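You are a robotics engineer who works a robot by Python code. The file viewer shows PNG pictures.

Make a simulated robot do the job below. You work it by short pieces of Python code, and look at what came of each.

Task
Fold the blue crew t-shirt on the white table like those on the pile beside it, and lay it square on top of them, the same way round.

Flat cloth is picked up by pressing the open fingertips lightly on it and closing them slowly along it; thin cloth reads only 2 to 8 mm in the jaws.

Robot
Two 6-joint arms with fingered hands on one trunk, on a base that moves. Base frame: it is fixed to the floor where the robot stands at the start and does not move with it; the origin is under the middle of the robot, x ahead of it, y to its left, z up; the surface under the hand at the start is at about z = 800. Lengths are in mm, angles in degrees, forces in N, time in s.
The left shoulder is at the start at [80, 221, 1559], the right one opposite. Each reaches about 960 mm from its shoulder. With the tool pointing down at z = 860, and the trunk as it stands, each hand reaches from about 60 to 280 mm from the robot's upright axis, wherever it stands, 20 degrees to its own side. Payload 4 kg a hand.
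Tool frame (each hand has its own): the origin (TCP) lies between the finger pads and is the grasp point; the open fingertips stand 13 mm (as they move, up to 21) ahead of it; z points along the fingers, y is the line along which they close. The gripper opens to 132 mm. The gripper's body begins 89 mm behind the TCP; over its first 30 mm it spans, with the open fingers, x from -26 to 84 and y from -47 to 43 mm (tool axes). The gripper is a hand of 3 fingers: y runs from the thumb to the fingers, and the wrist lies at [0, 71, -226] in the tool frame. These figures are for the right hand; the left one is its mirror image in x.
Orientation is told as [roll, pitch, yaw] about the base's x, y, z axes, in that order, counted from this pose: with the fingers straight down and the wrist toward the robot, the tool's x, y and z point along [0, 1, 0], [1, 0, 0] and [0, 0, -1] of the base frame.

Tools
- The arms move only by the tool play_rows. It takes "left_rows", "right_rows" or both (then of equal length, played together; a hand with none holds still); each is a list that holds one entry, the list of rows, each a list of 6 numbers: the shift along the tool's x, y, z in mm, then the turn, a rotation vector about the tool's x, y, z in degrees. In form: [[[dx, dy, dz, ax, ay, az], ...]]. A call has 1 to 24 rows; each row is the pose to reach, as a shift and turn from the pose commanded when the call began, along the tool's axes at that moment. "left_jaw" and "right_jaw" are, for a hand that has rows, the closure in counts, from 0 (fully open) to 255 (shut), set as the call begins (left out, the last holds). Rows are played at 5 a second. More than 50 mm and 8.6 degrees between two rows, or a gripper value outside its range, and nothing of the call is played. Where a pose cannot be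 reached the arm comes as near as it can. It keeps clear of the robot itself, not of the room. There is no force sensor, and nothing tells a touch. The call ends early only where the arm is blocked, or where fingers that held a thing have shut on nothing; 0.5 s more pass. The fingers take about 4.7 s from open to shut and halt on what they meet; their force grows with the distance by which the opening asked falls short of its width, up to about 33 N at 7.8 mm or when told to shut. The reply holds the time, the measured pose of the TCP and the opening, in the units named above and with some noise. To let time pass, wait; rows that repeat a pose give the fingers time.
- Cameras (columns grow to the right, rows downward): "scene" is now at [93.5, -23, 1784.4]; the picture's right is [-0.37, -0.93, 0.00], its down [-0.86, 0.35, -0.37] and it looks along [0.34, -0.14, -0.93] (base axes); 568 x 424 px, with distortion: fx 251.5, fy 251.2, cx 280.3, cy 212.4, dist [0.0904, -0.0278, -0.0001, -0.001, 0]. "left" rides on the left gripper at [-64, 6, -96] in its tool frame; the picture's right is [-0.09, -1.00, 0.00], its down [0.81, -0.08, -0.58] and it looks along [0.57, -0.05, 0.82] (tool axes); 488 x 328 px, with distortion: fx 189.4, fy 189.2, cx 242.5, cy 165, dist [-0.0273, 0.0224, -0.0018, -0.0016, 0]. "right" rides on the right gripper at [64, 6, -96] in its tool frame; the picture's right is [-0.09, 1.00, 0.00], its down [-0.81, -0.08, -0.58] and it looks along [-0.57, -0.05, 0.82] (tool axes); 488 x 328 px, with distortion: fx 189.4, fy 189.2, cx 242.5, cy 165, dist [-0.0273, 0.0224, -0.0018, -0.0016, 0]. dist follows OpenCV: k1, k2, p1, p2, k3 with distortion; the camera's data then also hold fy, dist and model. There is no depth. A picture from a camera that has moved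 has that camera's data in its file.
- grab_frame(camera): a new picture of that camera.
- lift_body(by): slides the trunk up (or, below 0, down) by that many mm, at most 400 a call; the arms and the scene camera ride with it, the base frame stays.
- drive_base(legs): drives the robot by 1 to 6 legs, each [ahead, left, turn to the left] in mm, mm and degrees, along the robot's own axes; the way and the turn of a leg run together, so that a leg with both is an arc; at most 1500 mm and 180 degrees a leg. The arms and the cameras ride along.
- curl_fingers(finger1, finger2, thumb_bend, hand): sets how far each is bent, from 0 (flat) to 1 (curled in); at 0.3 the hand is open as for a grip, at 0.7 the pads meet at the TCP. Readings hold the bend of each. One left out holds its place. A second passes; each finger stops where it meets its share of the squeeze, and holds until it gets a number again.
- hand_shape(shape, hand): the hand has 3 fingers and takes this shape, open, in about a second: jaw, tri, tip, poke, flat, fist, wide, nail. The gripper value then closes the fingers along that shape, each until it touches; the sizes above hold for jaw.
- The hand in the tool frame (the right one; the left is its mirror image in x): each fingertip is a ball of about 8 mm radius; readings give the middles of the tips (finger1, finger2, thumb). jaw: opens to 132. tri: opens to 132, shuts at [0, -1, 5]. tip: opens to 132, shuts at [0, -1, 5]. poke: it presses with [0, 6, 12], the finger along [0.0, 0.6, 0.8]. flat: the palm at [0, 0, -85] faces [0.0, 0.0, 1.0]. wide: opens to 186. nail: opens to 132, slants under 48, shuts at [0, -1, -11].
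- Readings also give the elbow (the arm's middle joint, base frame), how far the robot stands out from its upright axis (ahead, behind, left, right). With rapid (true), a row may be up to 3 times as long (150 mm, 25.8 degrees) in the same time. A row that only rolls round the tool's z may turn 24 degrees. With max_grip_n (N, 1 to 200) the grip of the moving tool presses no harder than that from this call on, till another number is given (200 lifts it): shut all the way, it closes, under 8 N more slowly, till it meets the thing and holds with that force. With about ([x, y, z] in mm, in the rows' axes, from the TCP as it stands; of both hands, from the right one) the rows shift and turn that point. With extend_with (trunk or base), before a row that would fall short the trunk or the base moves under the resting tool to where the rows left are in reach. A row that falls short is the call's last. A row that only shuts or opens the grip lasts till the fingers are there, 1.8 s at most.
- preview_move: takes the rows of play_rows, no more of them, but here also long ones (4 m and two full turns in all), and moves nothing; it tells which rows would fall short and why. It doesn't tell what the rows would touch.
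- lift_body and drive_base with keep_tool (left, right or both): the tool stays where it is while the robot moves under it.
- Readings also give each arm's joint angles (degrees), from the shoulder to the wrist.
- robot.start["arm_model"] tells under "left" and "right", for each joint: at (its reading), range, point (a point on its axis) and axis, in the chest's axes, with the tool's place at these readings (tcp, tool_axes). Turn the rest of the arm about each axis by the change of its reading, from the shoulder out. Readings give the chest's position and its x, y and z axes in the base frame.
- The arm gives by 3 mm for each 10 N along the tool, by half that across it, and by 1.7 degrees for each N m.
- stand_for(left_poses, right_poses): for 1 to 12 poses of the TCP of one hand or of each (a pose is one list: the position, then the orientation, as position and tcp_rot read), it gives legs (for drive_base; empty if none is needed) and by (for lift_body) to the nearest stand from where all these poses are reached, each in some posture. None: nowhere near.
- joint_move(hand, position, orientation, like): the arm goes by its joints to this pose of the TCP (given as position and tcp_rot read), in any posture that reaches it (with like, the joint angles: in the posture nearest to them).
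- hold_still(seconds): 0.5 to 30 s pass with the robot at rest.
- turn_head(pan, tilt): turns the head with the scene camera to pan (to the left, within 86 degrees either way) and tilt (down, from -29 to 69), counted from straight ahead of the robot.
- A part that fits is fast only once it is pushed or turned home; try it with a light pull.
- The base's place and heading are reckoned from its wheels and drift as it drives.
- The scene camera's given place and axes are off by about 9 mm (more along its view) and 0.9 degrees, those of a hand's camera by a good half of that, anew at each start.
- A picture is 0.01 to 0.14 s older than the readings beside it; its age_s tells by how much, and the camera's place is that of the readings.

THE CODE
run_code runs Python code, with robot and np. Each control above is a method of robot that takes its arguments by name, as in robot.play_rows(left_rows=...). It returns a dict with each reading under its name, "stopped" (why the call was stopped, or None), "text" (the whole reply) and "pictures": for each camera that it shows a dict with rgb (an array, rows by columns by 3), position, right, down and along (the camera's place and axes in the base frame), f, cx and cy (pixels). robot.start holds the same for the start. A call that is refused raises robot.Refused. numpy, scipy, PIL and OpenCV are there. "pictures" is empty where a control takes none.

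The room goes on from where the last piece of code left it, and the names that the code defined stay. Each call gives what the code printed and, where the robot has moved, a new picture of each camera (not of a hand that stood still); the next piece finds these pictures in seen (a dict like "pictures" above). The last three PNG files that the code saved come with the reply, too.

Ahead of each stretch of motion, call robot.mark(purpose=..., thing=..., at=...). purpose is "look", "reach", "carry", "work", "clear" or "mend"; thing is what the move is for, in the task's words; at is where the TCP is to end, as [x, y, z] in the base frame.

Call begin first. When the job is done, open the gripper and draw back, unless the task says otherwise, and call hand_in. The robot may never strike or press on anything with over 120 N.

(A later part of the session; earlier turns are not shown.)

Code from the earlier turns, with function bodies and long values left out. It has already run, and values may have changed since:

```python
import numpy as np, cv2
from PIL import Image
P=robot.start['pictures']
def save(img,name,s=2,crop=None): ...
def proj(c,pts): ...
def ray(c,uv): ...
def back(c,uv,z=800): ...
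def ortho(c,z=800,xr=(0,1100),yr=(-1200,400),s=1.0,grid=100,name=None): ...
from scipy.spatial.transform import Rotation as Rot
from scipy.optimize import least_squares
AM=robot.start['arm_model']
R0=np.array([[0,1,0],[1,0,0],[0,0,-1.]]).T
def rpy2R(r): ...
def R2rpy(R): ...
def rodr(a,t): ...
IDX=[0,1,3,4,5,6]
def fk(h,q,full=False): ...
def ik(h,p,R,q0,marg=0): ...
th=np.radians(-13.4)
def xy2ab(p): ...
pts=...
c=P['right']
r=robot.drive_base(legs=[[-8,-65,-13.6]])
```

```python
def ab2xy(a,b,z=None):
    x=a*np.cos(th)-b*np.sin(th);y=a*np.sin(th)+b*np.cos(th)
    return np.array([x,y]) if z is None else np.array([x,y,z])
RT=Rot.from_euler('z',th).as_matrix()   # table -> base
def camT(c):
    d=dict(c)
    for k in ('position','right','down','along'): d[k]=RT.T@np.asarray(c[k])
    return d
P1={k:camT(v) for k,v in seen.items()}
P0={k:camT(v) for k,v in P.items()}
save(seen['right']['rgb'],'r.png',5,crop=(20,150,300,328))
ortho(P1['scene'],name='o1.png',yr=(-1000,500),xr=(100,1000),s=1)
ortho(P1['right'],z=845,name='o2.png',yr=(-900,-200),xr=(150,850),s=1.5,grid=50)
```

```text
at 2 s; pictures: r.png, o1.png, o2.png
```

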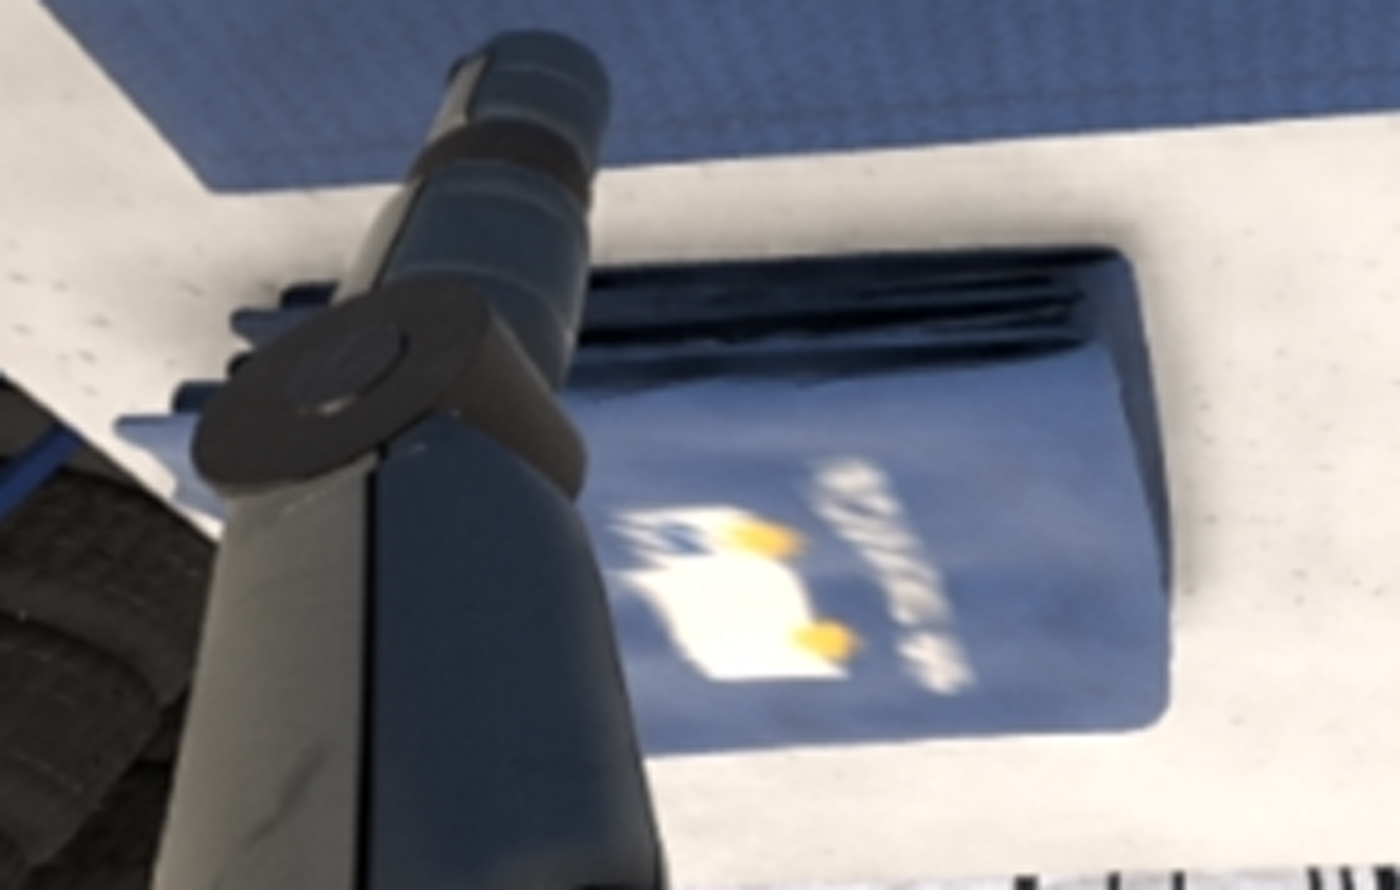

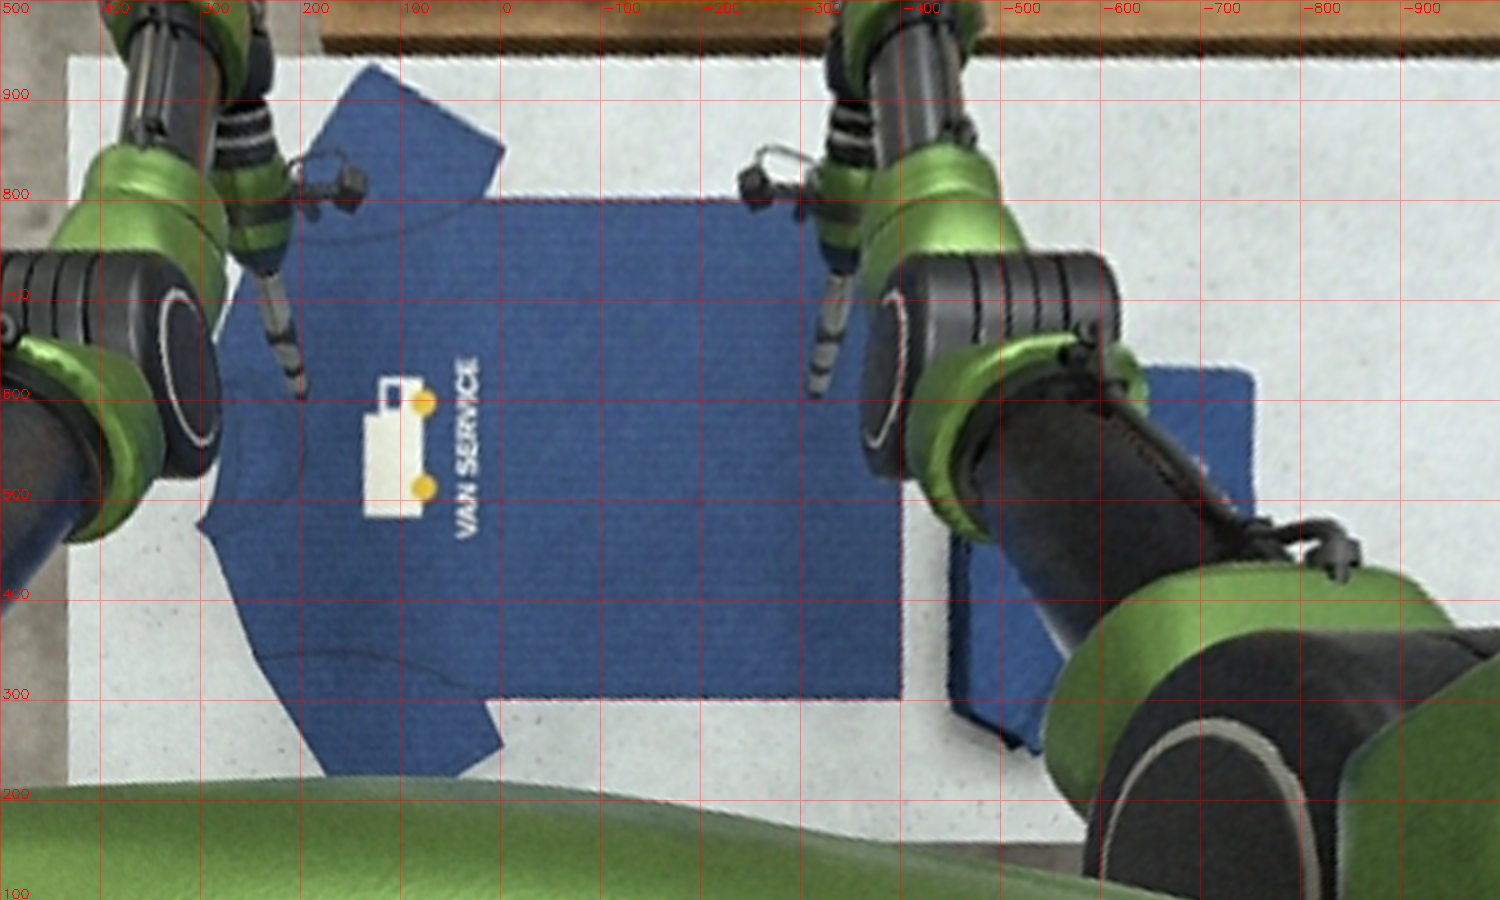

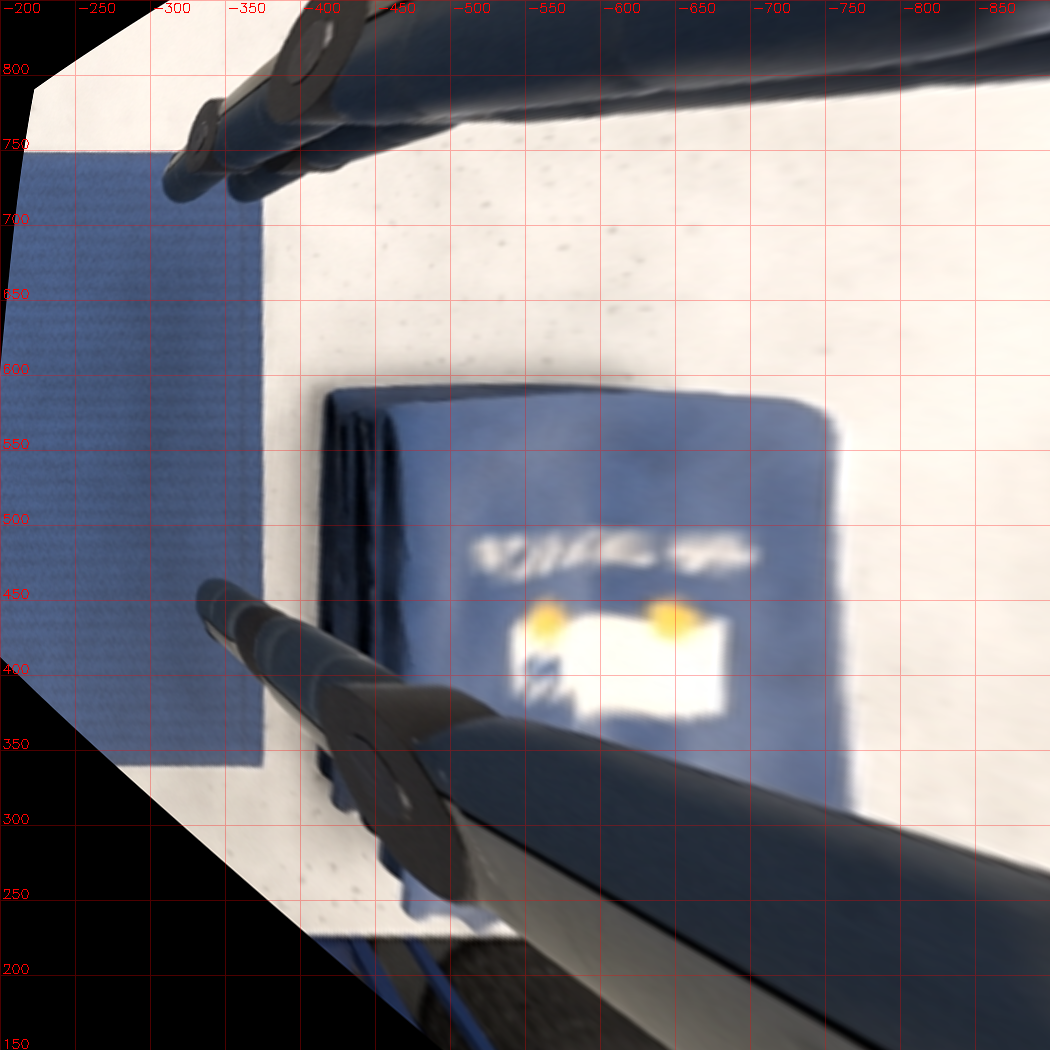

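```python
from scipy.ndimage import map_coordinates
V0={'hemN':(295,-405),'hemF':(795,-405),'pitF':(795,14),'slF2':(843,-5),'slF':(928,128),'shF':(760,242),'nkF':(640,285),
    'nkN':(452,285),'shN':(333,242),'slN':(163,128),'slN2':(248,-5),'pitN':(295,14),
    'v1':(478,137),'v2':(580,137),'v3':(478,78),'v4':(616,122),'v5':(616,78),'v6':(580,122),
    'tNL':(158,432),'tFL':(940,432),'tFR':(940,-1130),'tNR':(158,-1130)}
ED=[('hemN','hemF'),('hemF','pitF'),('pitF','slF2'),('slF2','slF'),('slF','shF'),('shF','nkF'),('nkN','shN'),('shN','slN'),('slN','slN2'),('slN2','pitN'),('pitN','hemN'),
    ('v1','v2'),('v3','v1'),('v4','v5'),('v6','v4'),('tNL','tFL'),('tFL','tFR'),('tNR','tNL')]
CAL={k:np.zeros(6) for k in ('scene','left','right')}
def corr(c,k,cal=None,dbase=None):
    e=(CAL if cal is None else cal)[k]
    M=np.stack([c['right'],c['down'],c['along']],1)
    U,_,Vt=np.linalg.svd(M);M=U@Vt
    d=dict(c);pos=c['position']+M@e[:3]
    M=M@Rot.from_rotvec(np.radians(e[3:])).as_matrix()
    if dbase is not None:
        Rb=Rot.from_euler('z',dbase[2],degrees=True).as_matrix();pos=Rb@pos+[dbase[0],dbase[1],0];M=Rb@M
    d['position']=pos;d['right'],d['down'],d['along']=M.T
    return d
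def edgeobs(c,A,B,z,w=5,n=24,table=False):
    out=[];im=c['rgb'].astype(float)
    A=np.r_[A,z];B=np.r_[B,z];L=np.linalg.norm(B-A)
    n=int(np.clip(L/15,4,40))
    for t in np.linspace(min(.25,14/L),1-min(.25,14/L),n):
        p=A+(B-A)*t;u=proj(c,[p,p+(B-A)/L*2])
        if np.isnan(u).any():continue
        d=u[1]-u[0];d/=np.linalg.norm(d);nn=np.array([-d[1],d[0]])
        s=np.arange(-w-2,w+2.01,.25);q=u[0]+s[:,None]*nn
        if q.min()<1 or q[:,0].max()>im.shape[1]-2 or q[:,1].max()>im.shape[0]-2:continue
        pr=np.stack([map_coordinates(im[...,i],[q[:,1],q[:,0]],order=1) for i in range(3)],1)
        e0=pr[:6].mean(0);e1=pr[-6:].mean(0)
        if e0[0]>e1[0]: pr=pr[::-1];q=q[::-1];e0,e1=e1,e0
        if e1.min()<165 or e1.max()-e1.min()>35:continue
        if not table and not (e0[2]>85 and e0[2]-e0[0]>35):continue
        if table and (e0[0]>160 or e0[2]-e0[0]>12 or e0[1]-e0[0]>12):continue
        g=pr[:,0]
        lo=g.min() if table else e0[0]
        mid=(lo+e1[0])/2
        idx=np.where((g[:-1]<mid)&(g[1:]>=mid))[0]
        if len(idx)!=1 or (not table and g.min()<e0[0]-25):continue
        i=idx[0];f=(mid-g[i])/(g[i+1]-g[i]);out.append(q[i]+(q[i+1]-q[i])*f)
    return np.array(out)
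views=[(k,P0[k],0) for k in P0]+[(k,P1[k],1) for k in P1]
names=list(V0);V=dict(V0);ZT=800.;DB=np.zeros(3)
def unpack(x):
    cal={k:x[6*i:6*i+6] for i,k in enumerate(('scene','left','right'))}
    return cal,x[18:21],x[21],{n:x[22+2*i:24+2*i] for i,n in enumerate(names)}
x=np.r_[np.zeros(21),800,np.array([V0[n] for n in names],float).ravel()];x00=x.copy()
def runBA(x,views,ws=(9,5,3),extra=None):
  for w in ws:
    cal,db,zt,V=unpack(x);obs=[]
    for vi,(k,c,b) in enumerate(views):
        cc=corr(c,k,cal,db if b==0 else None)
        for e in ED:
            o=edgeobs(cc,V[e[0]],V[e[1]],zt,w=(w if k!='scene' else min(w,4)) if e[0][0]!='v' else min(w,5 if k!='scene' else 2),table=e[0][0]=='t')
            if len(o):obs.append((vi,e,o,ray(dict(c,right=np.array([1.,0,0]),down=np.array([0,1.,0]),along=np.array([0,0,1.])),o)))
    def res(x):
        cal,db,zt,V=unpack(x);R=[]
        cs=[corr(c,k,cal,db if b==0 else None) for k,c,b in views]
        for vi,e,o,d in obs:
            c=cs[vi];M=np.stack([c['right'],c['down'],c['along']],1)
            n=np.cross(np.r_[V[e[0]],zt]-c['position'],np.r_[V[e[1]],zt]-c['position']);n/=np.linalg.norm(n)
            R.append((d@M.T@n)*c['f']/0.6/np.sqrt(max(1,len(o)/6)))
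        for k,s in (('scene',1),('left',.55),('right',.55)):
            R.append(cal[k]/(np.array([5,5,8,.55,.55,.55])*s))
        R.append(db/[3,3,.3]);R.append([(zt-800)/8]);R.append((x[22:]-x00[22:])/60)
        if extra: R.append(extra(cal,db,zt))
        return np.concatenate(R)
    s=least_squares(res,x,loss='soft_l1');x=s.x
    print(w,len(obs),sum(len(o[2]) for o in obs),np.std(s.fun).round(2))
  return x,s
x,s=runBA(x,views)
cal,DB,ZT,V=unpack(x);print({k:v.round(2) for k,v in cal.items()},DB,ZT);print({k:v.round().tolist() for k,v in V.items()})
sd=np.sqrt(np.diag(np.linalg.inv(s.jac.T@s.jac)));print(sd[:26].round(1))
CAL=cal
# fingertips check in hand cameras
ims=[]
for k in ('left','right'):
    c=corr(P1[k],k);Rt=RT.T@rpy2R(r[k+'_tcp_rot']);p=RT.T@np.array(r[k+'_position'])
    tips=np.array(r[k+'_fingertips'])@Rt.T+p
    im=cv2.resize(c['rgb'],None,fx=3,fy=3,interpolation=cv2.INTER_CUBIC)
    for t in tips:
        for cc,col in ((c,(255,0,0)),(P1[k],(0,255,0))):
            u=(proj(cc,t)+.5)*3-.5;cv2.circle(im,tuple(u.round().astype(int).tolist()),int(8*189*3/((t-c['position'])@c['along'])),col,1)
    ims.append(im[250:650])
Image.fromarray(np.vstack(ims)).save('t.png')
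```

```text
9 53 443 0.51
5 61 510 0.38
3 62 547 0.26
{'scene': array([ 6.7 ,  0.21,  0.49, -0.67,  0.14, -0.04]), 'left': array([ 0.28,  0.64,  0.66, -0.56,  0.58,  0.2 ]), 'right': array([ 1.25, -0.97, -0.16,  0.2 , -0.17,  0.13])} [-0.11920102 -0.59396967  0.0108196 ] 803.7436569441189
{'hemN': [284.0, -404.0], 'hemF': [779.0, -406.0], 'pitF': [780.0, 10.0], 'slF2': [830.0, -11.0], 'slF': [915.0, 129.0], 'shF': [748.0, 235.0], 'nkF': [637.0, 277.0], 'nkN': [452.0, 286.0], 'shN': [323.0, 238.0], 'slN': [151.0, 132.0], 'slN2': [239.0, -10.0], 'pitN': [286.0, 12.0], 'v1': [466.0, 130.0], 'v2': [580.0, 129.0], 'v3': [465.0, 78.0], 'v4': [604.0, 114.0], 'v5': [603.0, 78.0], 'v6': [580.0, 114.0], 'tNL': [147.0, 426.0], 'tFL': [919.0, 421.0], 'tFR': [913.0, -1130.0], 'tNR': [143.0, -1130.0]}
[5.7 4.2 6.  0.2 0.3 0.2 2.3 2.3 2.8 0.2 0.2 0.2 2.5 2.4 2.8 0.1 0.2 0.2
 1.1 1.7 0.1 3.4 3.4 3.7 3.4 3.9]
at 2 s; pictures: t.png
```

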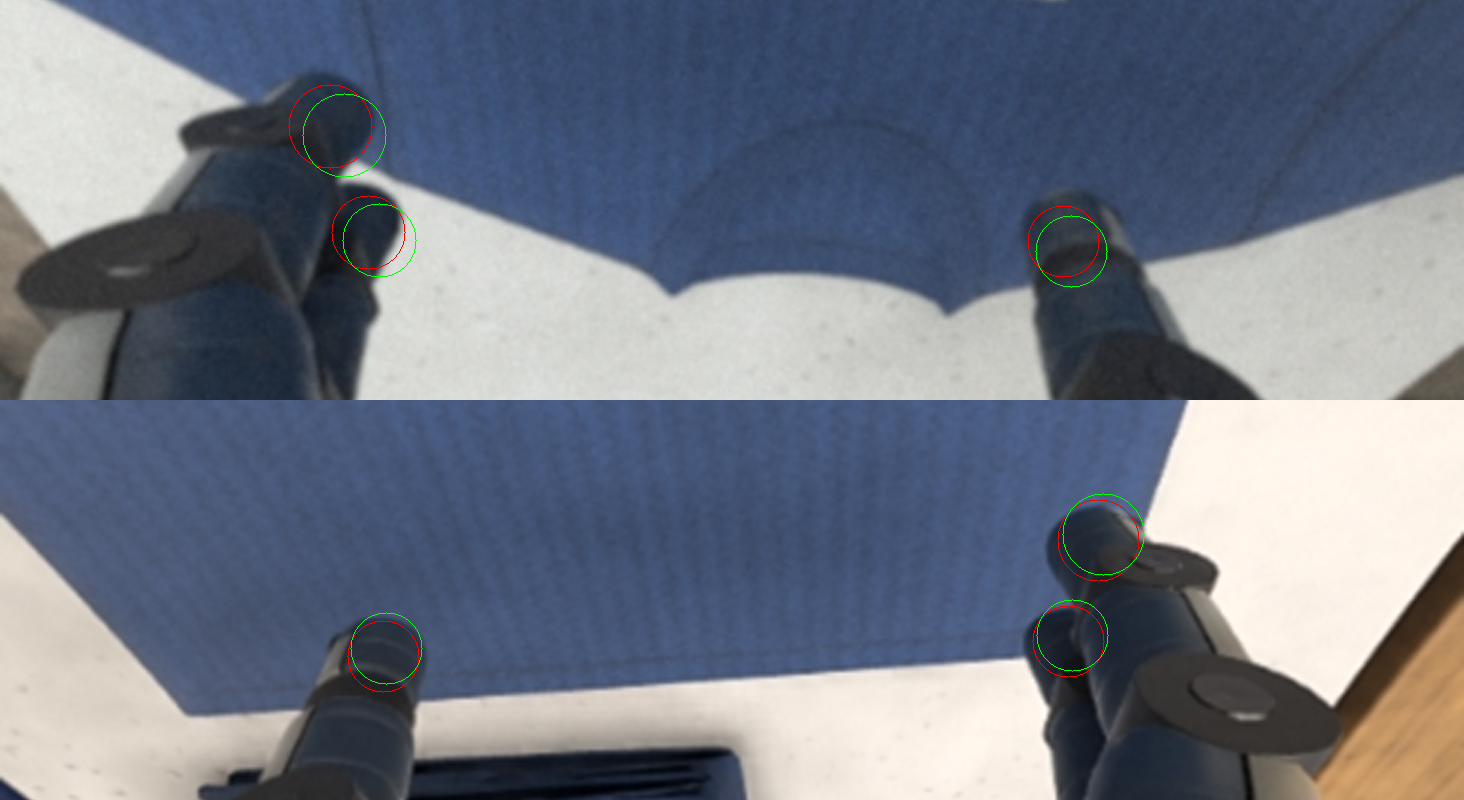

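```python
def Rw(yaw,tilt=0,roll=0):
    # table frame; tilt>0: fingers point toward +a ; roll>0: fingers point toward +b
    return Rot.from_euler('x',roll,degrees=True).as_matrix()@Rot.from_euler('y',-tilt,degrees=True).as_matrix()@Rot.from_euler('z',yaw,degrees=True).as_matrix()@R0
def meas(r,h): return RT.T@np.array(r[h+'_position']),RT.T@rpy2R(r[h+'_tcp_rot'])
def chest(r): return RT.T@np.array(r['chest position']),RT.T@np.array(r['chest axes']).T
LAST=r
cp,cR=chest(r);print(cp,cR.round(3))
def ikT(h,p,R,q0,cp,cR,marg=0): return ik(h,cR.T@(np.array(p,float)-cp),cR.T@R,q0,marg)
for zs in (1490,1460,1430):
  print(zs)
  for nm,a,z,t in [('pinch',673,818,0),('top',400,1100,0),('top',400,1100,10),('mid',560,950,0),('lay',713,825,0),('lay',713,825,-10),('pinch2',433,818,0),('top2',720,1090,0),('lay2',420,825,20)]:
    o=[]
    for h,b,yaw,q0 in (('right',-378,-180,[12,29,60,8,-60,165]),('left',243,180,[12,29,60,8,-60,165])):
        q0=np.insert(np.array(q0,float),2,0)
        q,e=ikT(h,[a,b,z],Rw(yaw,t),q0,np.array([cp[0],cp[1],zs]),cR);o.append((q[IDX].round().astype(int).tolist(),round(e)))
    print(nm,a,z,t,o)
```

```text
[   4.65462917  -63.55143136 1558.6       ] [[ 1.    -0.001  0.004]
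 [ 0.001  1.     0.001]
 [-0.004 -0.001  1.   ]]
1490
pinch 673 818 0 [([10, 29, 43, 12, -34, 162], 0), ([9, 29, 44, 11, -34, 164], 0)]
top 400 1100 0 [([21, -6, 141, 13, -96, 165], 0), ([19, -7, 141, 12, -96, 166], 0)]
top 400 1100 10 [([24, -14, 144, 18, -83, 162], 0), ([22, -14, 145, 17, -83, 163], 0)]
mid 560 950 0 [([13, 7, 99, 9, -66, 166], 0), ([12, 6, 99, 8, -66, 167], 0)]
lay 713 825 0 [([9, 45, 16, 16, -22, 158], 0), ([9, 43, 20, 14, -24, 160], 0)]
lay 713 825 -10 [([9, 49, 12, 9, -29, 165], 23), ([8, 49, 12, 8, -29, 166], 22)]
pinch2 433 818 0 [([18, -12, 96, 16, -47, 155], 0), ([17, -12, 96, 15, -47, 156], 0)]
top2 720 1090 0 [([9, 36, 79, 6, -75, 171], 0), ([9, 36, 79, 6, -75, 172], 0)]
lay2 420 825 20 [([25, -22, 99, 50, -29, 120], 0), ([24, -23, 99, 49, -27, 122], 0)]
1460
pinch 673 818 0 [([10, 27, 53, 10, -41, 165], 0), ([9, 26, 54, 9, -41, 166], 0)]
top 400 1100 0 [([21, -2, 143, 13, -102, 167], 0), ([19, -3, 144, 12, -102, 168], 0)]
top 400 1100 10 [([24, -10, 147, 18, -90, 164], 2), ([22, -10, 147, 17, -90, 165], 4)]
mid 560 950 0 [([13, 7, 103, 9, -71, 167], 0), ([12, 7, 103, 8, -71, 168], 0)]
lay 713 825 0 [([9, 36, 38, 11, -35, 164], 0), ([9, 36, 39, 10, -35, 165], 0)]
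lay 713 825 -10 [([9, 51, 12, 8, -33, 166], 8), ([8, 51, 12, 7, -33, 167], 7)]
pinch2 433 818 0 [([18, -12, 102, 15, -52, 156], 0), ([17, -13, 102, 14, -51, 158], 0)]
top2 720 1090 0 [([9, 38, 81, 6, -79, 172], 0), ([9, 37, 81, 6, -79, 172], 1)]
lay2 420 825 20 [([25, -23, 105, 44, -32, 127], 0), ([24, -24, 105, 43, -31, 129], 0)]
1430
pinch 673 818 0 [([10, 25, 61, 9, -47, 166], 0), ([9, 25, 61, 8, -47, 167], 0)]
top 400 1100 0 [([21, 2, 145, 14, -109, 169], 0), ([19, 2, 146, 13, -109, 169], 0)]
top 400 1100 10 [([24, -4, 147, 19, -97, 166], 15), ([22, -4, 147, 17, -97, 167], 18)]
mid 560 950 0 [([13, 9, 106, 9, -76, 168], 0), ([12, 9, 107, 8, -76, 169], 0)]
lay 713 825 0 [([9, 33, 48, 9, -42, 166], 0), ([9, 33, 49, 8, -43, 167], 0)]
lay 713 825 -10 [([9, 45, 28, 6, -44, 168], 0), ([8, 45, 29, 6, -44, 169], 0)]
pinch2 433 818 0 [([18, -13, 107, 14, -56, 158], 0), ([17, -13, 107, 13, -56, 160], 0)]
top2 720 1090 0 [([9, 40, 83, 6, -83, 172], 0), ([9, 39, 83, 6, -83, 172], 3)]
lay2 420 825 20 [([25, -24, 111, 40, -35, 133], 0), ([24, -25, 111, 38, -34, 135], 0)]
at 2 s; pictures: none, as the robot has not moved
```

```python
from scipy.spatial.transform import Slerp
CMD={h:meas(r,h) for h in ('left','right')}
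def rows_for(h,poses):
    p0,Ra=CMD[h];out=[]
    for p,R in poses:
        out.append([float(v) for v in np.r_[Ra.T@(np.asarray(p,float)-p0),np.degrees(Rot.from_matrix(Ra.T@R).as_rotvec())].round(3)])
    return [out]
def show(r):
    for h in ('left','right'):
        p,R=meas(r,h)
        print(h,p.round(1),R2rpy(R).round(1),'err',(p-CMD[h][0]).round(1),'w',r[h+'_gripper_width'],'tips',r[h+'_fingertips'],'q',r[h+'_joint angles'])
    print('t',r['time'],'stopped',r['stopped'],'chest',chest(r)[0].round(1))
def preview(L=None,R=None):
    kw={}
    if L:kw['left_rows']=rows_for('left',L)
    if R:kw['right_rows']=rows_for('right',R)
    t=robot.preview_move(**kw)['text'];print(t);return t
def play(L=None,R=None,lj=None,rj=None,quiet=False,**kw):
    global LAST
    if L:kw['left_rows']=rows_for('left',L)
    if R:kw['right_rows']=rows_for('right',R)
    if lj is not None:kw['left_jaw']=int(lj)
    if rj is not None:kw['right_jaw']=int(rj)
    r=robot.play_rows(**kw);LAST=r
    if L:CMD['left']=(np.array(L[-1][0],float),L[-1][1])
    if R:CMD['right']=(np.array(R[-1][0],float),R[-1][1])
    if not quiet or r['stopped']:show(r)
    if r['stopped']:print(r['text'])
    return r
def resync(r=None):
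    r=r or LAST
    for h in CMD:CMD[h]=meas(r,h)
def line(p0,p1,y0,y1,n,t0=0,t1=0):
    return [(np.array(p0,float)+(np.array(p1,float)-p0)*s,Rw(y0+(y1-y0)*s,t0+(t1-t0)*s)) for s in np.arange(1,n+1)/n]
def chk(h,poses,r=None,zs=None,every=1):
    r=r or LAST;cp,cR=chest(r)
    if zs:cp=np.array([cp[0],cp[1],zs])
    q=np.array(r[h+'_joint angles'])
    for i,(p,R) in enumerate(poses):
        q,e=ikT(h,p,R,q,cp,cR)
        if i%every==0 or e>1 or i==len(poses)-1:print(h,i,np.round(p),q[IDX].round().astype(int).tolist(),round(e,1))
L=line(CMD['left'][0],[650,215,975],0,88,11);R=line(CMD['right'][0],[625,-385,985],0,-50,11)
chk('left',L);chk('right',R)
preview(L,R)
```

```text
left 0 [604. 162. 946.] [1, 42, 32, 5, -113, 7] 0.0
left 1 [609. 167. 948.] [3, 43, 31, 9, -112, 14] 0.0
left 2 [613. 172. 951.] [4, 43, 31, 13, -111, 20] 0.0
left 3 [618. 178. 954.] [6, 43, 31, 18, -110, 27] 0.0
left 4 [623. 183. 957.] [7, 43, 33, 22, -109, 34] 0.0
left 5 [627. 188. 960.] [8, 42, 34, 26, -107, 41] 0.0
left 6 [632. 194. 963.] [9, 41, 37, 29, -105, 48] 0.0
left 7 [636. 199. 966.] [10, 40, 39, 32, -103, 54] 0.0
left 8 [641. 204. 969.] [11, 39, 42, 35, -100, 61] 0.0
left 9 [645. 210. 972.] [12, 38, 44, 37, -97, 68] 0.0
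left 10 [650. 215. 975.] [13, 36, 47, 39, -94, 74] 0.0
right 0 [ 602. -294.  947.] [1, 41, 34, 2, -115, 3] 0.0
right 1 [ 604. -303.  951.] [3, 41, 34, 5, -115, 7] 0.0
right 2 [ 606. -312.  955.] [4, 41, 34, 7, -115, 10] 0.3
right 3 [ 609. -321.  959.] [6, 42, 34, 9, -115, 13] 0.4
right 4 [ 611. -330.  962.] [7, 42, 35, 11, -115, 17] 0.3
right 5 [ 613. -339.  966.] [8, 42, 35, 13, -115, 20] 0.0
right 6 [ 616. -348.  970.] [10, 42, 36, 16, -115, 24] 0.0
right 7 [ 618. -358.  974.] [11, 42, 36, 18, -114, 27] 0.0
right 8 [ 620. -367.  977.] [12, 42, 36, 20, -114, 31] 0.0
right 9 [ 623. -376.  981.] [13, 42, 37, 22, -113, 35] 0.0
right 10 [ 625. -385.  985.] [15, 42, 37, 24, -112, 38] 0.0
every row is in reach
left fingertips at the last pose, as now bent (base frame): [[711.0, 126.0, 972.0], [688.0, 133.0, 972.0], [660.0, -14.0, 973.0]]
right fingertips at the last pose, as now bent (base frame): [[560.0, -581.0, 981.0], [539.0, -591.0, 981.0], [483.0, -453.0, 982.0]]
at 2 s; pictures: scene
```

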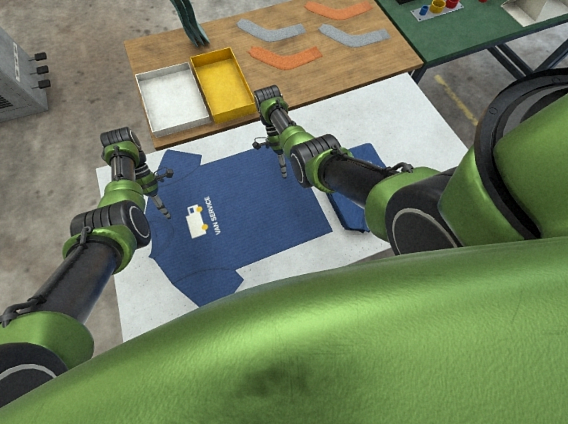

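```python
robot.mark(purpose="reach",thing="blue crew t-shirt",at=ab2xy(673,-380,820).round().tolist())
r=play(L,R)
P2={k:camT(v) for k,v in r['pictures'].items()};print(P2.keys())
```

```text
left [648.  214.3 976.9] [ 0.1  0.  88. ] err [-2.  -0.7  1.9] w 132.0 tips [[-12.1, 74.7, 4.8], [12.3, 74.3, 4.9], [0.3, -75.2, 3.8]] q [12.8, 34.7, 0.0, 50.3, 38.7, -95.5, 75.3]
right [ 623.1 -385.5  986.2] [ -0.   -0.2 -49.8] err [-1.9 -0.5  1.2] w 132.0 tips [[11.9, 73.9, 5.3], [-11.9, 74.0, 5.4], [-0.4, -74.6, 3.6]] q [14.7, 40.0, 0.0, 42.7, 24.0, -114.7, 39.0]
t 5.7 stopped None chest [   4.4  -65.2 1558.6]
dict_keys([])
at 6 s; pictures: scene, right, left
```

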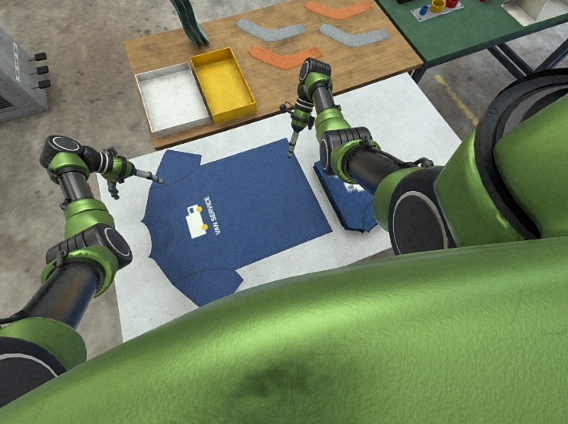

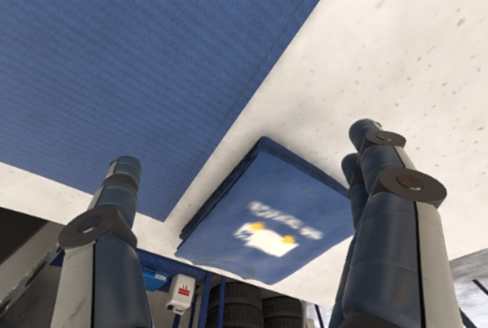

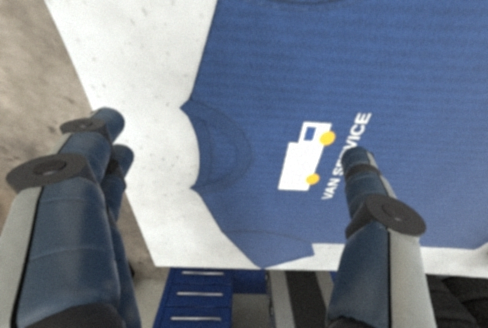

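```python
P2={k:camT(v) for k,v in seen.items()}
views+=[(k,P2[k],1) for k in P2]
x,s=runBA(x,views,ws=(5,3))
CAL,DB,ZT,V=unpack(x);print({k:v.round(2) for k,v in CAL.items()},DB,ZT);print({k:v.round().tolist() for k,v in V.items()})
def tri(obs):
    A=np.zeros((3,3));b=np.zeros(3)
    for c,uv in obs:
        d=ray(c,[uv])[0];M=np.eye(3)-np.outer(d,d);A+=M;b+=M@c['position']
    p=np.linalg.solve(A,b);return p,[ (proj(c,p)-uv).round(1).tolist() for c,uv in obs]
def yellow(c,box):
    im=c['rgb'].astype(int);m=((im[...,0]-im[...,2])>70)&(im[...,0]>170)
    mm=np.zeros_like(m);mm[box[1]:box[3],box[0]:box[2]]=m[box[1]:box[3],box[0]:box[2]]
    n,l,st,ce=cv2.connectedComponentsWithStats(mm.astype(np.uint8));return [ce[i] for i in range(1,n) if st[i,4]>3]
w1=yellow(P1['right'],(150,240,210,300));w2=yellow(P2['right'],(230,210,310,260));print(w1,w2)
c1=corr(P1['right'],'right');c2=corr(P2['right'],'right')
for u,v in zip(w1,w2):print(tri([(c1,u),(c2,v)]))
save(P2['right']['rgb'],'r.png',5,crop=(150,120,380,328))
ortho(c2,z=848,name='o2.png',yr=(-850,-350),xr=(150,700),s=1.8,grid=50)
ortho(corr(P2['scene'],'scene'),z=848,name='o1.png',yr=(-850,-350),xr=(150,700),s=1.8,grid=50)
```

```text
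5 94 808 0.39
3 96 886 0.3
{'scene': array([ 9.54,  3.23,  0.26, -0.5 , -0.05, -0.25]), 'left': array([ 1.29,  3.65,  1.56, -0.2 ,  0.61, -0.05]), 'right': array([ 2.63, -2.86, -0.98,  0.11, -0.08,  0.02])} [-0.52687236 -0.54693669 -0.00086397] 803.2874329518527
{'hemN': [286.0, -404.0], 'hemF': [781.0, -404.0], 'pitF': [781.0, 13.0], 'slF2': [831.0, -9.0], 'slF': [916.0, 132.0], 'shF': [746.0, 239.0], 'nkF': [638.0, 279.0], 'nkN': [451.0, 287.0], 'shN': [322.0, 238.0], 'slN': [142.0, 127.0], 'slN2': [239.0, -9.0], 'pitN': [285.0, 12.0], 'v1': [465.0, 131.0], 'v2': [580.0, 131.0], 'v3': [464.0, 78.0], 'v4': [604.0, 116.0], 'v5': [603.0, 78.0], 'v6': [580.0, 116.0], 'tNL': [147.0, 426.0], 'tFL': [919.0, 425.0], 'tFR': [918.0, -1130.0], 'tNR': [145.0, -1130.0]}
[array([171.70175439, 257.42105263]), array([184.17241379, 277.62068966])] [array([256.15853659, 226.40243902]), array([287.25, 239.6 ])]
(array([ 445.17314924, -545.07469046,  852.76232049]), [[-0.1, 0.1], [0.0, -0.2]])
(array([ 447.25654162, -623.62169786,  853.34814673]), [[-0.1, 0.1], [0.0, -0.1]])
at 6 s; pictures: r.png, o2.png, o1.png
```

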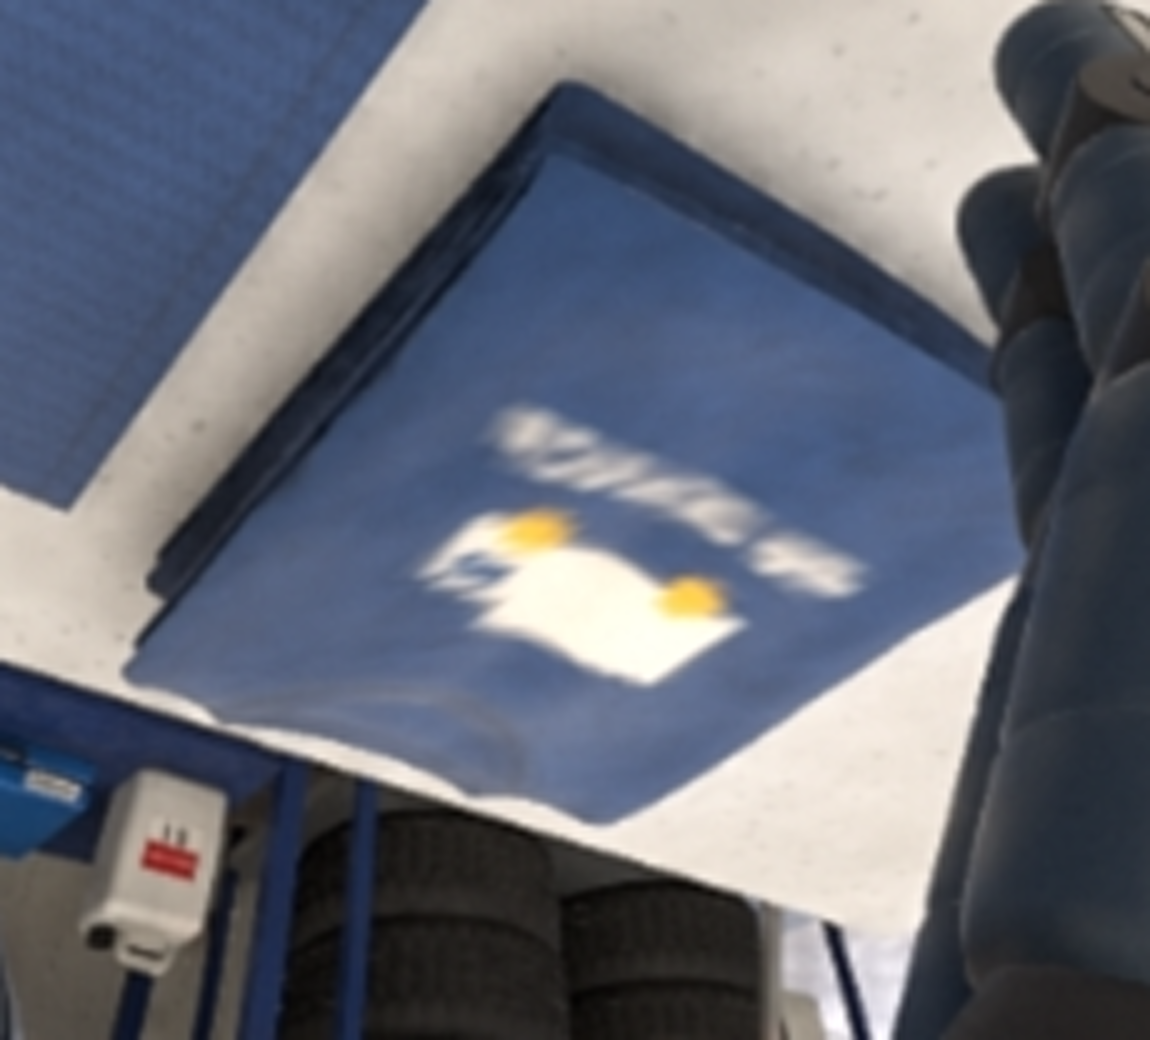

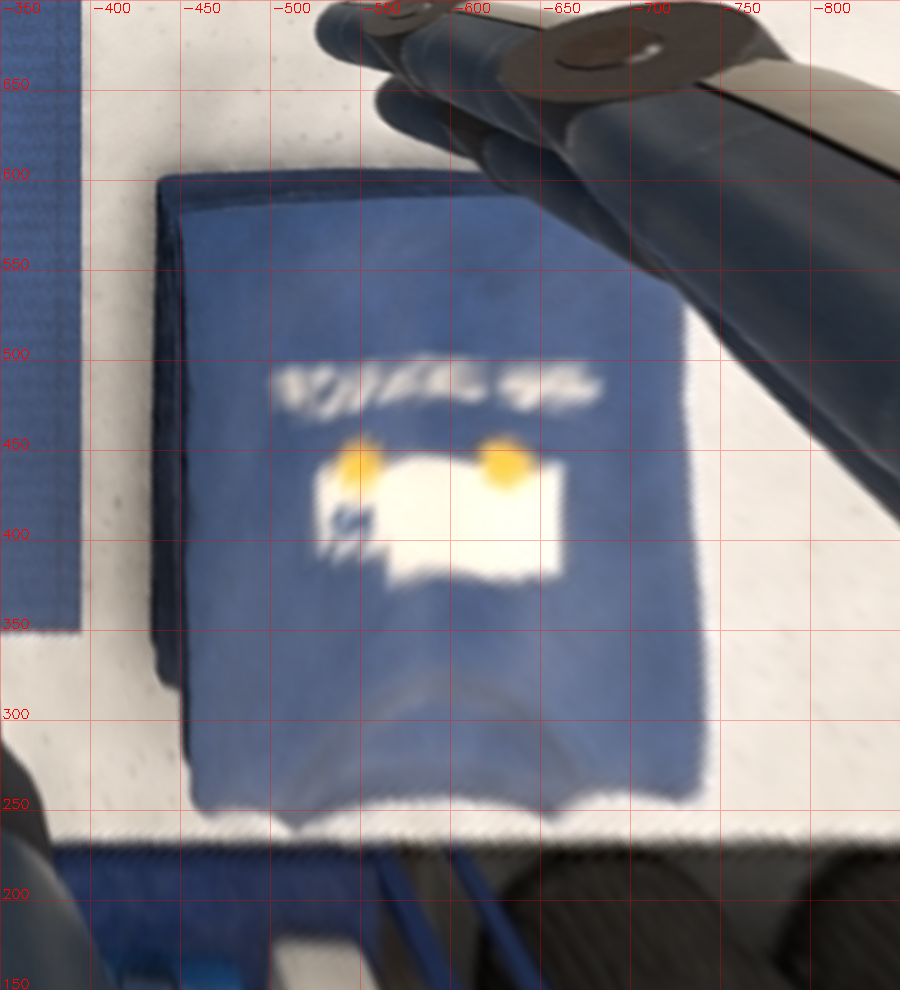

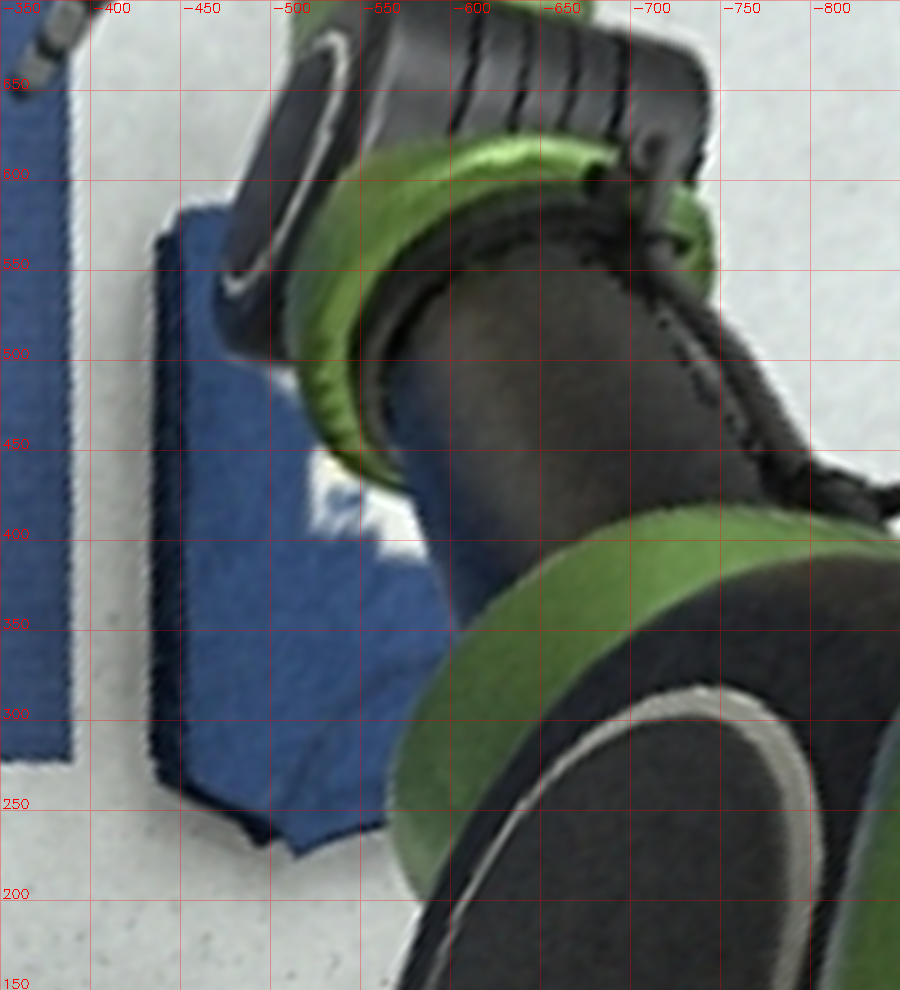

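```python
L=line(CMD['left'][0],[675,241,950],88,176,15);R=line(CMD['right'][0],[675,-380,950],-50,-176,15)
chk('left',L,every=5);chk('right',R,every=5)
t=preview(L,R)
if 'every row is in reach' in t:
    r=play(L,R,lj=158,rj=158)
    r=robot.lift_body(by=-90);LAST=r;resync();show(r)
```

```text
left 0 [652. 217. 973.] [13, 35, 48, 39, -91, 79] 0.0
left 5 [660. 225. 965.] [13, 30, 56, 39, -74, 103] 0.0
left 10 [668. 234. 957.] [12, 26, 61, 29, -57, 131] 0.0
left 14 [675. 241. 950.] [10, 25, 61, 12, -48, 161] 0.0
right 0 [ 628. -385.  983.] [15, 41, 39, 28, -110, 46] 0.0
right 5 [ 645. -383.  971.] [17, 34, 50, 40, -90, 81] 0.0
right 10 [ 662. -381.  959.] [15, 27, 59, 34, -64, 119] 0.0
right 14 [ 675. -380.  950.] [11, 26, 61, 13, -48, 160] 0.0
every row is in reach
left fingertips at the last pose, as now bent (base frame): [[643.0, 111.0, 947.0], [636.0, 88.0, 947.0], [782.0, 55.0, 948.0]]
right fingertips at the last pose, as now bent (base frame): [[491.0, -526.0, 946.0], [495.0, -503.0, 946.0], [640.0, -539.0, 947.0]]
left [672.8 240.1 952.4] [  0.2   0.  175.8] err [-2.2 -0.9  2.4] w 50.2 tips [[-12.0, 32.4, 5.7], [11.8, 33.6, 4.9], [0.6, -34.3, 3.9]] q [9.8, 24.0, 0.0, 63.7, 12.1, -49.1, 161.3]
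right [ 673.  -380.8  951.5] [  -0.2    0.2 -176.2] err [-2.  -0.8  1.5] w 49.2 tips [[12.1, 33.4, 4.9], [-11.7, 33.2, 4.5], [-0.3, -34.3, 3.8]] q [11.0, 24.2, 0.0, 63.2, 12.9, -48.8, 160.2]
t 9.3 stopped None chest [   4.1  -65.1 1558.6]
left [672.4 240.1 862.4] [1.000e-01 0.000e+00 1.758e+02] err [0. 0. 0.] w 50.2 tips [[-12.0, 32.4, 5.7], [11.8, 33.6, 4.9], [0.6, -34.3, 3.9]] q [9.8, 24.0, 0.0, 63.7, 12.1, -49.1, 161.3]
right [ 672.3 -380.8  862. ] [  -0.2    0.2 -176.1] err [0. 0. 0.] w 49.2 tips [[12.1, 33.4, 4.9], [-11.7, 33.2, 4.5], [-0.3, -34.3, 3.8]] q [11.0, 24.2, 0.0, 63.3, 12.9, -48.9, 160.1]
t 11.1 stopped None chest [   3.4  -65.2 1468.5]
at 11 s; pictures: scene, right, left
```

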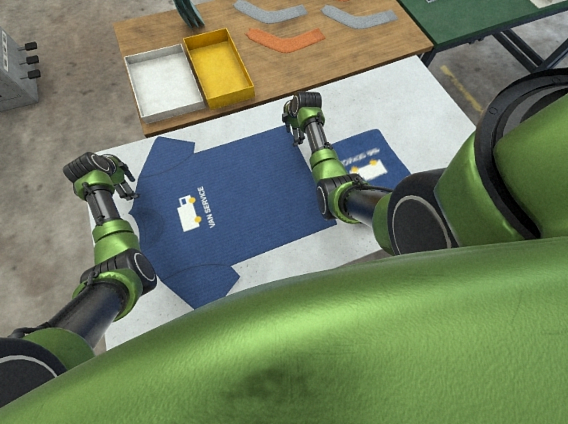

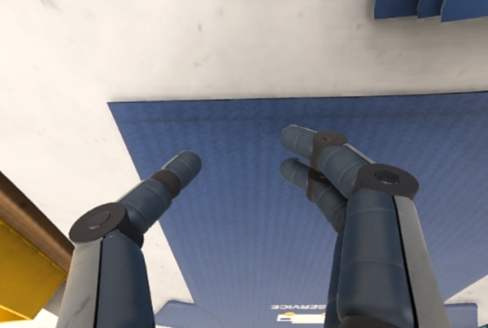

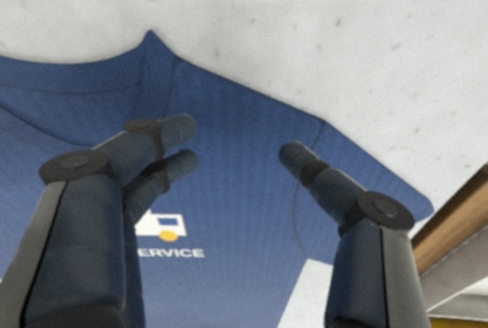

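```python
P3={k:camT(v) for k,v in seen.items()}
views+=[(k,P3[k],1) for k in P3]
x,s=runBA(x,views,ws=(6,3))
CAL,DB,ZT,V=unpack(x);print({k:v.round(2) for k,v in CAL.items()},DB,ZT);print({k:v.round().tolist() for k,v in V.items()})
save(np.vstack([P3['left']['rgb'],P3['right']['rgb']]),'r.png',2.5)
a=ortho(corr(P3['left'],'left'),z=ZT,yr=(100,350),xr=(500,850),s=2,grid=50)
b=ortho(corr(P3['right'],'right'),z=ZT,yr=(-500,-250),xr=(500,850),s=2,grid=50)
Image.fromarray(np.hstack([a,b])).save('o2.png')
ortho(corr(P3['scene'],'scene'),z=850,name='o1.png',yr=(-850,-350),xr=(150,700),s=1.8,grid=50)
```

```text
6 121 1010 0.37
3 124 1121 0.32
{'scene': array([ 8.2 ,  5.65, -0.37, -0.4 ,  0.01, -0.07]), 'left': array([ 1.07,  3.9 ,  2.58, -0.16,  0.57,  0.02]), 'right': array([ 2.51, -2.14, -0.8 ,  0.14, -0.2 ,  0.14])} [ 0.03939767 -0.82031529  0.01034654] 803.2961719186986
{'hemN': [285.0, -403.0], 'hemF': [780.0, -405.0], 'pitF': [782.0, 12.0], 'slF2': [831.0, -10.0], 'slF': [920.0, 130.0], 'shF': [746.0, 239.0], 'nkF': [638.0, 279.0], 'nkN': [451.0, 287.0], 'shN': [322.0, 239.0], 'slN': [145.0, 128.0], 'slN2': [238.0, -8.0], 'pitN': [285.0, 13.0], 'v1': [465.0, 132.0], 'v2': [580.0, 131.0], 'v3': [465.0, 78.0], 'v4': [603.0, 116.0], 'v5': [603.0, 78.0], 'v6': [580.0, 116.0], 'tNL': [148.0, 426.0], 'tFL': [920.0, 424.0], 'tFR': [916.0, -1130.0], 'tNR': [141.0, -1130.0]}
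at 11 s; pictures: r.png, o2.png, o1.png
```

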